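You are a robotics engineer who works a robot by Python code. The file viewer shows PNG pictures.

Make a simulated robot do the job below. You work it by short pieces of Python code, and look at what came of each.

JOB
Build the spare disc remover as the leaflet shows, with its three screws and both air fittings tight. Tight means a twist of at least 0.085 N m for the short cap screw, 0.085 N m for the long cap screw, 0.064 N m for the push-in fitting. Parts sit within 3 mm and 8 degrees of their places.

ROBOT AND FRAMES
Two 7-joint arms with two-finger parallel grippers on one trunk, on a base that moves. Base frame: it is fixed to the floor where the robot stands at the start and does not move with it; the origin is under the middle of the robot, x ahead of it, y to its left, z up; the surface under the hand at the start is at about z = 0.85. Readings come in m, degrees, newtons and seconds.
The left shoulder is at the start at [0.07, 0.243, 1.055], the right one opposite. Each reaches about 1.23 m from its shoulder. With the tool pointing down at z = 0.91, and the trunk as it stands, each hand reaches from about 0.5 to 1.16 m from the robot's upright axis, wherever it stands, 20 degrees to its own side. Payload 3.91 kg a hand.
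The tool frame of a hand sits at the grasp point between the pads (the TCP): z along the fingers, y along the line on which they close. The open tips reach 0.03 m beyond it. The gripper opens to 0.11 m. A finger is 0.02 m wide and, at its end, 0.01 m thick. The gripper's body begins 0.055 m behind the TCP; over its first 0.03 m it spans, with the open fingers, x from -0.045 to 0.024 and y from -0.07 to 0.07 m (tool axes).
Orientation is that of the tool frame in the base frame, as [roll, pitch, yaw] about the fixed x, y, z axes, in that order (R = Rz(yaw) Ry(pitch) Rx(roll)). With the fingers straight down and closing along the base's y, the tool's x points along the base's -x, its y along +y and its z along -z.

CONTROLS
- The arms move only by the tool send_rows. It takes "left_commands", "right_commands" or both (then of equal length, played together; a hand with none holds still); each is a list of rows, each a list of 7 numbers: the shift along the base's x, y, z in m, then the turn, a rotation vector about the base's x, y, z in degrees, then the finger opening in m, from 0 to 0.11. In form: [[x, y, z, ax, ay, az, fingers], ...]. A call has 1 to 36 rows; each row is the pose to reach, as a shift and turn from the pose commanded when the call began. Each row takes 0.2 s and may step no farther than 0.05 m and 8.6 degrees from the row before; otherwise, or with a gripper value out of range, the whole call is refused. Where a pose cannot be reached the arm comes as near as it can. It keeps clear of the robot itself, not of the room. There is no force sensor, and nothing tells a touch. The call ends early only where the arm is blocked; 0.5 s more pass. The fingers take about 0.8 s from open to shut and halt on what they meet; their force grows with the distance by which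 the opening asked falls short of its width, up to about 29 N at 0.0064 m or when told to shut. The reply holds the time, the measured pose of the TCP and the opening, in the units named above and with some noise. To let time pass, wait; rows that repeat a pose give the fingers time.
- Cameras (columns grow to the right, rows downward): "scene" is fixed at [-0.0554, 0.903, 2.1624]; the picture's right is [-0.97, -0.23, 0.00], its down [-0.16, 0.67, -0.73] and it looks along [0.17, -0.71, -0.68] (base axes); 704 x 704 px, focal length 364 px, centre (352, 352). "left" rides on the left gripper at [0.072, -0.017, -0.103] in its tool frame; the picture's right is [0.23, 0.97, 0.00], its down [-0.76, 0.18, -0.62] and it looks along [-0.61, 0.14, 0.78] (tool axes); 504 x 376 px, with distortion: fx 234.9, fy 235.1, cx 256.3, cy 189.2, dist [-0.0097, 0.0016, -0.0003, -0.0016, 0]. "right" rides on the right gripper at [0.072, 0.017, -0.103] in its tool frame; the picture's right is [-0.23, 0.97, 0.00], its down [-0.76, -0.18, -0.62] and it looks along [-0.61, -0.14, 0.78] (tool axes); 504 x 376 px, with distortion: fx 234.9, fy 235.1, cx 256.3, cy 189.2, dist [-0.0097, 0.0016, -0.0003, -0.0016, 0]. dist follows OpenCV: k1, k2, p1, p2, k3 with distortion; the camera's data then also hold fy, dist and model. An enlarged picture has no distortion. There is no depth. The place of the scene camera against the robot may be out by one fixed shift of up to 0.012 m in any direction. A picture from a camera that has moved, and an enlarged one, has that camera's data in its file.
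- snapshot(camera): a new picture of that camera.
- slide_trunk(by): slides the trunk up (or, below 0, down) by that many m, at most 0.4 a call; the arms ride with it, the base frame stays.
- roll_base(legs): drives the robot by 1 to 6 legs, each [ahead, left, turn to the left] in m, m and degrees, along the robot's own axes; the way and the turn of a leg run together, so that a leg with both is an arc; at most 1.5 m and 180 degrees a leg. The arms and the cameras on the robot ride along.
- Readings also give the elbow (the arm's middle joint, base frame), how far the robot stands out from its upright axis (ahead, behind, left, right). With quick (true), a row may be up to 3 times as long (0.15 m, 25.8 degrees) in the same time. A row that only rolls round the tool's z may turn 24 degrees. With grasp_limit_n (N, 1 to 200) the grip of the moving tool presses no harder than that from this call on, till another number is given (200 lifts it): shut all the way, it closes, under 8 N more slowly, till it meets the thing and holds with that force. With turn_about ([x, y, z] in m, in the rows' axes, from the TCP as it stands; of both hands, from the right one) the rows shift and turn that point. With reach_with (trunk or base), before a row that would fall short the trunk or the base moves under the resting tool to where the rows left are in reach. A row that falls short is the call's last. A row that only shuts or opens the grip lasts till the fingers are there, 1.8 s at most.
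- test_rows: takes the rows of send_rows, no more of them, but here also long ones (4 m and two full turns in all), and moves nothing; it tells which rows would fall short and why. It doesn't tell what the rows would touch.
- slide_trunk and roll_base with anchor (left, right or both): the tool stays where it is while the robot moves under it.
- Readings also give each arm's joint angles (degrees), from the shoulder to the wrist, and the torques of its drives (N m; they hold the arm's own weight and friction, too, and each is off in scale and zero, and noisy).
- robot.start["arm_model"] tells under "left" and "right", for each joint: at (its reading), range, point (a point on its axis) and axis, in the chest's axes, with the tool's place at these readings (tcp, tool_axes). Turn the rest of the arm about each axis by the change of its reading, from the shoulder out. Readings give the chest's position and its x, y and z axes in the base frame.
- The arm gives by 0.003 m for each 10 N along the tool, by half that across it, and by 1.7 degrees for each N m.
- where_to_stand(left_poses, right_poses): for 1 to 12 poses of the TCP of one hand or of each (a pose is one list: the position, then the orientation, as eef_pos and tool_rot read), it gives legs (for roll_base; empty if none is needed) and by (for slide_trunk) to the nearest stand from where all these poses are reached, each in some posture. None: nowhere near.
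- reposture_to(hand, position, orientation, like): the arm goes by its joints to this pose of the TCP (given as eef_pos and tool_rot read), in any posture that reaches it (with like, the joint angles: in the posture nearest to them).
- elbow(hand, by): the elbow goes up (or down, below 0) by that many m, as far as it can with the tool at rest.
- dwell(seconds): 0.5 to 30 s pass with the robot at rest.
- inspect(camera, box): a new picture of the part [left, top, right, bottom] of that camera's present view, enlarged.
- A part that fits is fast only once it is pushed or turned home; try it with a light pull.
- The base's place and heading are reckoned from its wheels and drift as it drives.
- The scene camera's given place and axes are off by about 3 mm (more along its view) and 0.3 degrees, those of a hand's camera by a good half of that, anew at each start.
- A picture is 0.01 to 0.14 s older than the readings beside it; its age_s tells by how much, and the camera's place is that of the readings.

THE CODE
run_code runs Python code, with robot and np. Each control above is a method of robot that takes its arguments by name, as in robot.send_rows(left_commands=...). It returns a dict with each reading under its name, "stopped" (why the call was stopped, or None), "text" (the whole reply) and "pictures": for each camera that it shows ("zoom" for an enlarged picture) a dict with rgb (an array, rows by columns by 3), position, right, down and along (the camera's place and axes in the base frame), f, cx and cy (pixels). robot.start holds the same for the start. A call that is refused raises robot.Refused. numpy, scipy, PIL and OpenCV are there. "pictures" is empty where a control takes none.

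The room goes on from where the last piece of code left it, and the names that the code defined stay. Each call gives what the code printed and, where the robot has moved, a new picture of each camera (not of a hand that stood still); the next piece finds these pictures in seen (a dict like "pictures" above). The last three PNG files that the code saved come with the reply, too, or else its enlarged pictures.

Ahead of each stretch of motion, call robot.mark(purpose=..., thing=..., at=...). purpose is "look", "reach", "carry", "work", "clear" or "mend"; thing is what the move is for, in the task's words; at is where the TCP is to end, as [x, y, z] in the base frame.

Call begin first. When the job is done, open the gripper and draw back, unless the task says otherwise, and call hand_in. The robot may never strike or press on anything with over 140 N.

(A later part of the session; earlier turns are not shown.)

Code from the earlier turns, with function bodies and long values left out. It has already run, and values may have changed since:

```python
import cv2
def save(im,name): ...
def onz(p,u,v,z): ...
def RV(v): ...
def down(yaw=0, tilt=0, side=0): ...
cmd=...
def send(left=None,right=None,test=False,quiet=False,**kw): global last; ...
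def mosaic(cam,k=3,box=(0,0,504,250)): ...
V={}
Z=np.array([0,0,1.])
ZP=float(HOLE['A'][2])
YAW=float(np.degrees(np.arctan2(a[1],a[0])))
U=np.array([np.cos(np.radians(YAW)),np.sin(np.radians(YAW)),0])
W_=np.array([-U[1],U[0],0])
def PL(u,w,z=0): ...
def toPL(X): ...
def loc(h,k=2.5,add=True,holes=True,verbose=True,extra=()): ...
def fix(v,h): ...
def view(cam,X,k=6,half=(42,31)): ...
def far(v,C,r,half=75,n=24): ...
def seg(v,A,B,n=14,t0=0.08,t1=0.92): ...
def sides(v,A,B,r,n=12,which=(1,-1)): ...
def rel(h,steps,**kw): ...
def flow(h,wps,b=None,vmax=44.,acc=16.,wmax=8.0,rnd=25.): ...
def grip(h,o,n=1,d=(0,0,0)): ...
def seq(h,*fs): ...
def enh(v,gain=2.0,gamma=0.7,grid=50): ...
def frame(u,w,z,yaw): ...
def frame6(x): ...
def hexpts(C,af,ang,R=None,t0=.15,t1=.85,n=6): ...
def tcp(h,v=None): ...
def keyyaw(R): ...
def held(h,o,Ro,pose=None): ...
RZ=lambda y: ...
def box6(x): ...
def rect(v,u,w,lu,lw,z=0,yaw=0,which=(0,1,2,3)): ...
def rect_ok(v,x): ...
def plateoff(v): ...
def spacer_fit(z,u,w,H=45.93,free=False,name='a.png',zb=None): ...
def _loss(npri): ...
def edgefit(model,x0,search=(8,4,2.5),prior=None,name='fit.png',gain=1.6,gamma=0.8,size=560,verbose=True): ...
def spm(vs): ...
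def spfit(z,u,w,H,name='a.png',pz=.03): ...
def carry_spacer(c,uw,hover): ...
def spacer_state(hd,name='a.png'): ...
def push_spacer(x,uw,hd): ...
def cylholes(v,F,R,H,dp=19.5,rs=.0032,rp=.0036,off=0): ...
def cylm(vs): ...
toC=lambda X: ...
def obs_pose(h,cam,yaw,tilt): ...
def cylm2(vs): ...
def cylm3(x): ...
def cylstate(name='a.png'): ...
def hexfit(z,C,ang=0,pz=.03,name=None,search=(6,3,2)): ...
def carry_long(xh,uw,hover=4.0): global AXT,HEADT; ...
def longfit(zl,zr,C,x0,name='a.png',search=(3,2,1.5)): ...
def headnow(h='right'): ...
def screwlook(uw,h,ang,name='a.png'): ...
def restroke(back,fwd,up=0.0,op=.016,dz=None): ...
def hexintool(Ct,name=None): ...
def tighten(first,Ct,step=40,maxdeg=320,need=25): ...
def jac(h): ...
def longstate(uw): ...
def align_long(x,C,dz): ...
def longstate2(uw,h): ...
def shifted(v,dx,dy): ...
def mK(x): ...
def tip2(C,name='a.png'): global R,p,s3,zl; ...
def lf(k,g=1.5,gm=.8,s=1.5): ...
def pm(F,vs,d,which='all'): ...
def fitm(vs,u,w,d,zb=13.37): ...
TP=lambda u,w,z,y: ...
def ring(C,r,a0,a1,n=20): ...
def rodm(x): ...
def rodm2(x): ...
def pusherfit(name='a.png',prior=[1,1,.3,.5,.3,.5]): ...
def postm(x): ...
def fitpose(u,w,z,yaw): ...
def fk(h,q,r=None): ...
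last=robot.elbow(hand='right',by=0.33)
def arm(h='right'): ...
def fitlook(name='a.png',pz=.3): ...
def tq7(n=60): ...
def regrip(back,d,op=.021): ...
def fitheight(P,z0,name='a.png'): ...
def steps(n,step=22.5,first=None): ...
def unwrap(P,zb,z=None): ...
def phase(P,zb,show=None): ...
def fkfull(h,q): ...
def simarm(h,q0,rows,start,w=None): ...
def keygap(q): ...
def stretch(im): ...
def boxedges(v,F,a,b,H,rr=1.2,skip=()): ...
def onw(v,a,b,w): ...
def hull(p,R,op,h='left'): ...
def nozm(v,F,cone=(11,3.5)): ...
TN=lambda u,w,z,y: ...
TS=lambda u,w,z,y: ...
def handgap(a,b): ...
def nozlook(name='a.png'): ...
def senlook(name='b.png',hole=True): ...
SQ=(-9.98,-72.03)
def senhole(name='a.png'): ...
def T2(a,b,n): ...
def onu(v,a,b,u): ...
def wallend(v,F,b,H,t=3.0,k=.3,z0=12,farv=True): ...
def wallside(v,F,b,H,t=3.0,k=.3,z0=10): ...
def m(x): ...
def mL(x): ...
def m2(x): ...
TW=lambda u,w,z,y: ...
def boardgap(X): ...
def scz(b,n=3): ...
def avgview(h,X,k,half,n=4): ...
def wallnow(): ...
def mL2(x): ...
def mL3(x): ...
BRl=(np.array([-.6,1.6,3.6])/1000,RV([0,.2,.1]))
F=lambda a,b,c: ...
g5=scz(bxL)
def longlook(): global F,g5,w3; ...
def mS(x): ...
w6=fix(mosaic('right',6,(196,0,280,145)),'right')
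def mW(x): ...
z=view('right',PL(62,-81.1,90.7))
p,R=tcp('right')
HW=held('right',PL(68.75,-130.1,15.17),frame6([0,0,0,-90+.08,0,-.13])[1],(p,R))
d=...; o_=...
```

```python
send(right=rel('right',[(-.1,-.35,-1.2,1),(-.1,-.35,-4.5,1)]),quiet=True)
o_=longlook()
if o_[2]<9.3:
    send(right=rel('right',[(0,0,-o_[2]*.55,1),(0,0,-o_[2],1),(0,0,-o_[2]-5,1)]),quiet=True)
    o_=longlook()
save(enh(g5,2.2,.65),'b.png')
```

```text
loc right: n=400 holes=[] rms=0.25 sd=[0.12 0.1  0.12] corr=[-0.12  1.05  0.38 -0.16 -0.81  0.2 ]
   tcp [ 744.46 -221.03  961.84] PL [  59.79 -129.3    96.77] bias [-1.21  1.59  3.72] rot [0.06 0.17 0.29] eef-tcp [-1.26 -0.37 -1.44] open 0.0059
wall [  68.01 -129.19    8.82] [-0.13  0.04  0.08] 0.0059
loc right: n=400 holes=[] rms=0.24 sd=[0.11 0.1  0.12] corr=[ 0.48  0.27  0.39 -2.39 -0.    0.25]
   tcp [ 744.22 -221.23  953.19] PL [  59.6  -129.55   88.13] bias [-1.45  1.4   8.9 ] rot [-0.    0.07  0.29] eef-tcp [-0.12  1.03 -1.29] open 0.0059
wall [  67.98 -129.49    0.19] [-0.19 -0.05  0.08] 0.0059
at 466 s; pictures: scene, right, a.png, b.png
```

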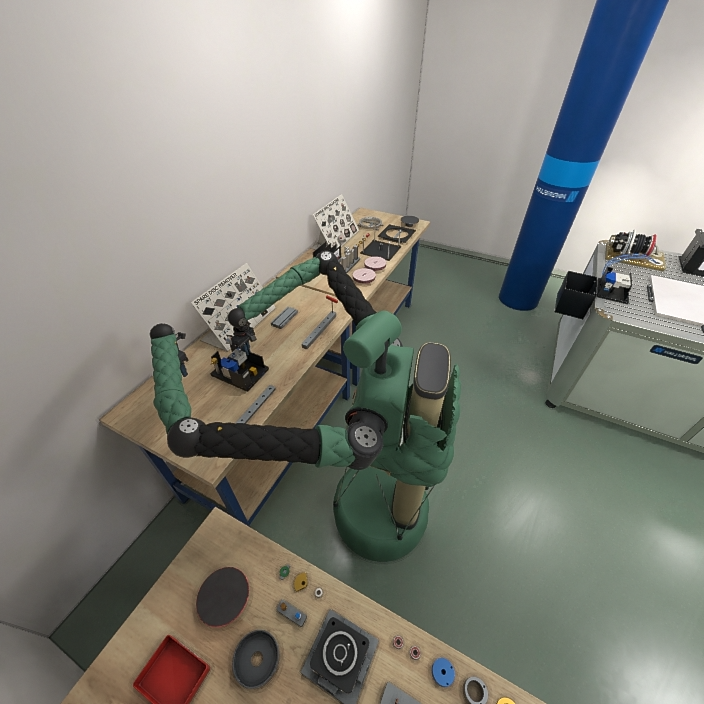

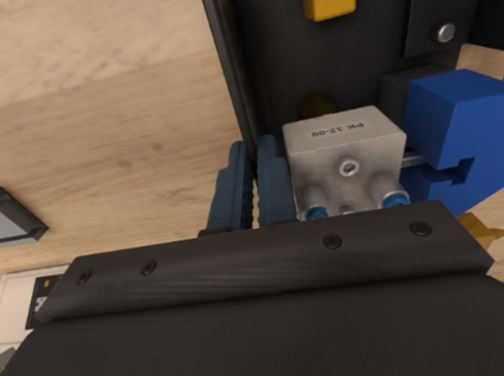

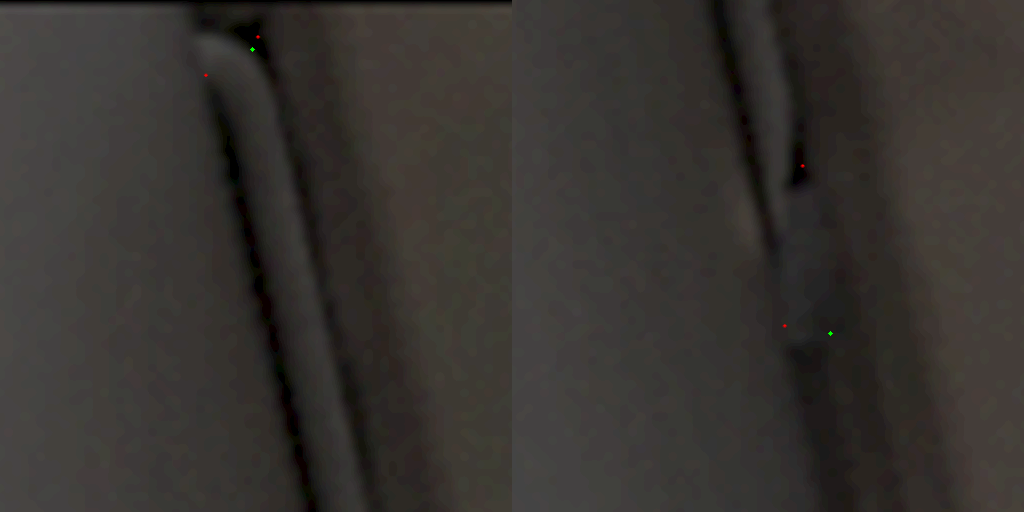

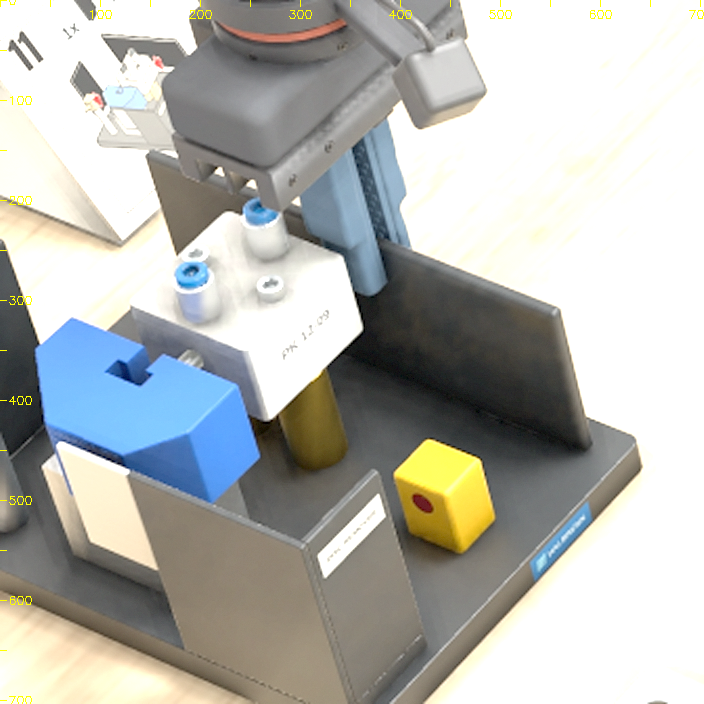

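```python
p,R=tcp('right'); end=PL(10,-190,235)
pb=seq('right',lambda:grip('right',.0115,1,(0,0,5)),lambda:flow('right',[(p+Z*.06,None,.0115,20),(p+Z*.085+(end-p)*.15,None,.03),(end,down(YAW+22),.09)],BRl,rnd=14))
pa=[(cmd['left'][0],cmd['left'][1],cmd['left'][2])]
for b in pb: print(toPL(b[0]+BRl[0]).round(0),round(b[2]*1000),end=' ')
Q=simarm('right',last['right_joint angles'],pb,cmd['right']); gk=round(min(keygap(q) for q in Q)); r=send(right=pb,test=True); assert 'every row' in r['text'] and gk>110
robot.mark(purpose='clear',thing='long wall',at=end.tolist())
send(right=pb,quiet=True); arm(); v=loc('right')
V['fin']=fix(mosaic('right',3),'right'); save(enh(V['fin'],1.5,.7),'a.png')
g6=scz([205,340,275,405]); save(enh(g6,1.6,.7),'b.png')
P,Ax,pt,_=fkfull('right',[127.5,34,-127,102.4,116,-72,80]); print('lever for a vertical force',np.cross(Ax,pt-P)[:,2].round(3))
```

```text
[  60. -129.   88.] 12 [  60. -129.   98.] 12 [  60. -129.  117.] 12 [  60. -129.  136.] 12 [  58. -131.  156.] 15 [  54. -137.  185.] 26 [  43. -150.  204.] 43 [  28. -168.  218.] 64 [  16. -183.  230.] 82 [  10. -190.  235.] 90 every row is in reach
right [128.3, 53.1, -111.6, 112.3, 113.6, -90.8, 46.5] elbow [-221. -646.  408.] ['[140.0, -220.0]']
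loc right: n=400 holes=[] rms=0.27 sd=[0.11 0.09 0.09] corr=[-0.65 -0.33  1.53  3.33  2.1   0.59]
   tcp [ 681.46 -269.17 1099.68] PL [   9.76 -190.8   234.61] bias [-1.02  0.88  3.21] rot [0.19 0.25 0.15] eef-tcp [-1.56 -0.03 -1.38] open 0.0899
lever for a vertical force [ 0.698  0.053  0.447 -0.237 -0.006 -0.     0.   ]
at 469 s; pictures: scene, right, a.png, b.png
```

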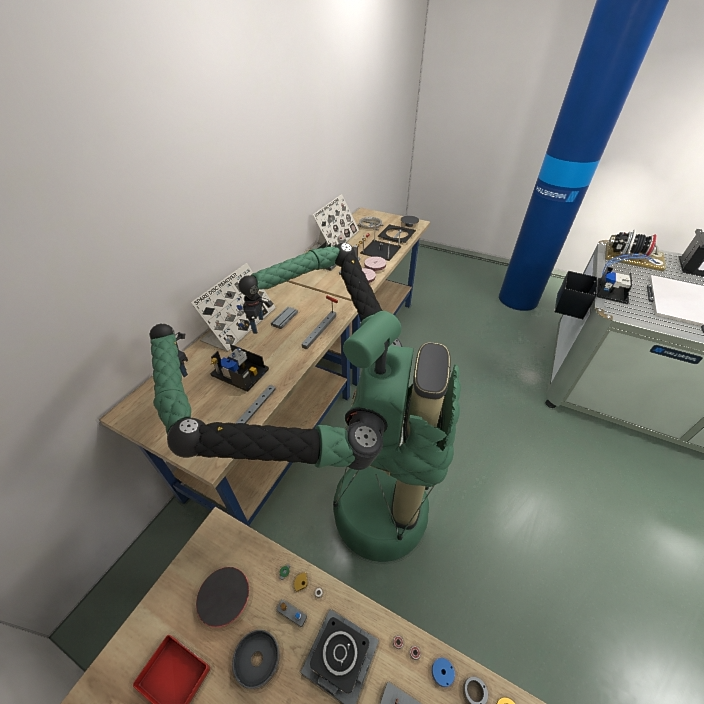

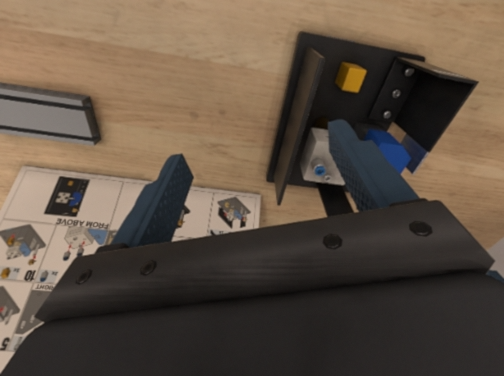

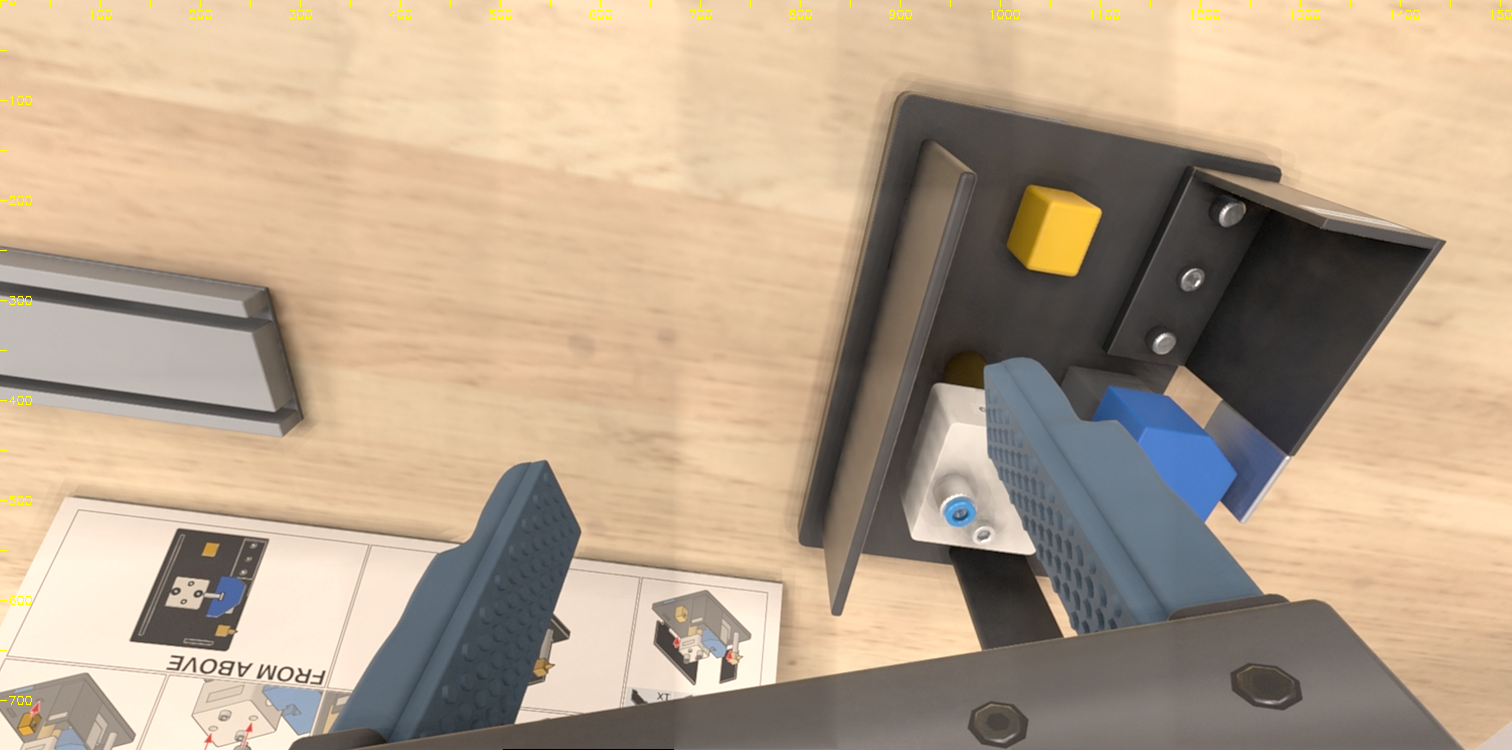

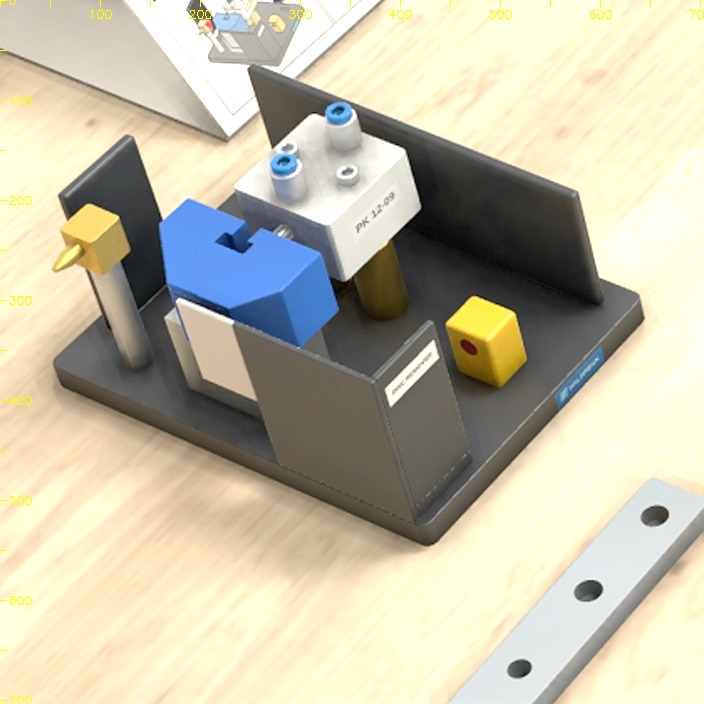

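```python
z=view('right',PL(*SQ,17),6,(42,31)); print('sensor',end=' ')
edgefit(lambda x:boxedges(z,frame(x[0],x[1],x[3],x[2]),12.94,10.91,33.03),[*SQ,0,.8],search=(6,3,2),prior=[1,1,3,2],name=None)
z=view('right',PL(0,0,14)); print('short screw',end=' '); edgefit(lambda x:[(z,P) for P in hexpts(PL(*x[:3])-Z*.0003,.00513,x[3])]+[far(z,PL(*x[:3])-Z*.0005,.00493,70)],[0,-.1,13.9,45],search=(4,2),prior=[.2,.2,2,30],name=None)
gN_=scz([208,352,230,374]); print('nozzle',end=' ')
edgefit(lambda x:boxedges(gN_,frame(x[0],x[1],x[3],x[2]),10.2,10.15,22.3),[144,2,90,71],search=(10,6,3),prior=[1,1,8,1],name='a.png',gain=1.3,size=400)
gK=scz([310,280,360,330]); a_,b_=toPL(onz(gK,230,237,ZP+.109)),toPL(onz(gK,387,305,ZP+.109))
A0=robot.start['pictures']['scene']['rgb']; A1=robot.snapshot(camera='scene')['pictures']['scene']['rgb']
save(np.hstack([cv2.resize(A0[180:460,150:450],(600,560)),cv2.resize(A1[180:460,150:450],(600,560))]),'b.png')
save(enh(gK,1.1,.9)[100:560,100:560],'c.png'); print(last['left_opening'],last['right_opening'])
```

```text
sensor fit [-10.49 -72.86  -0.5    3.02] res px [0.7, 0.2, 0.3, 0.5, 0.2, 0.3]
short screw fit [ 0.07 -0.12 13.99 49.88] res px [0.5, 0.3, 0.2, 0.1, 0.2, 0.1, 0.2]
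nozzle fit [143.98   2.05  88.18  71.02] res px [0.4, 0.3, 1.4, 0.2, 0.7, 1.9]
0.0396 0.0899
at 469 s; pictures: a.png, b.png, c.png
```

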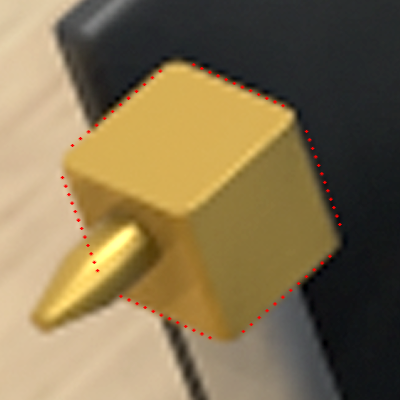

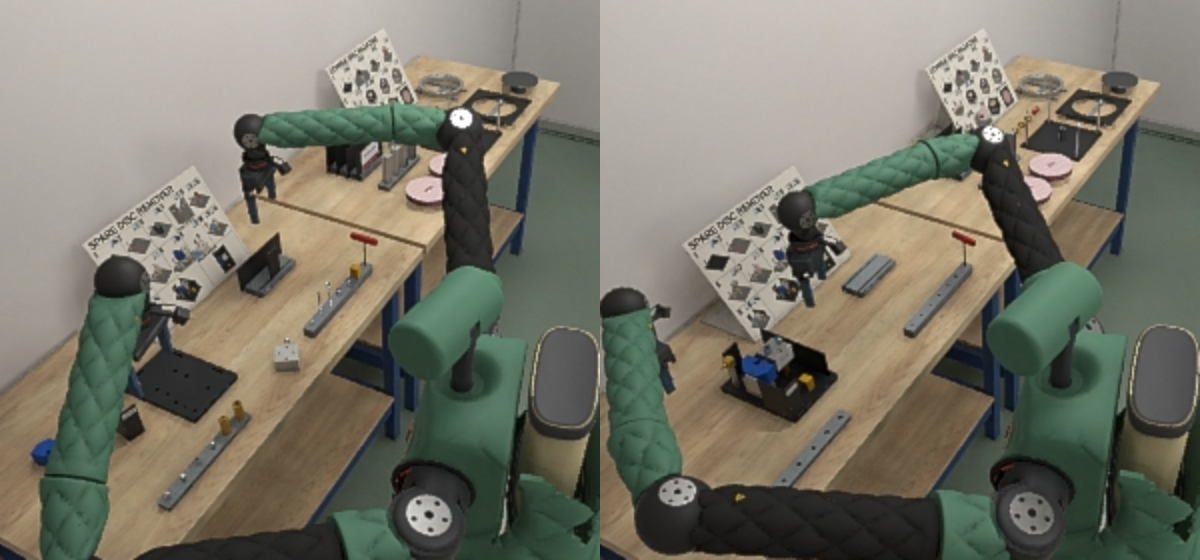

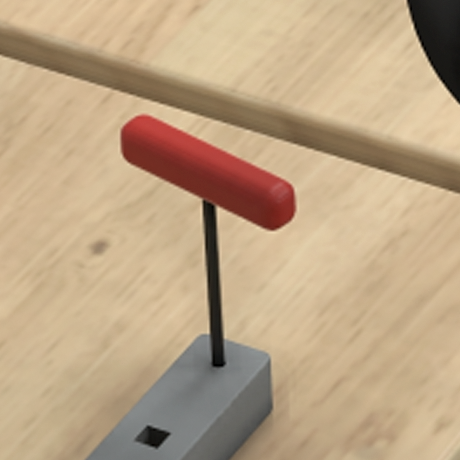

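Request:
hand_in()

```text
Handed in.
```

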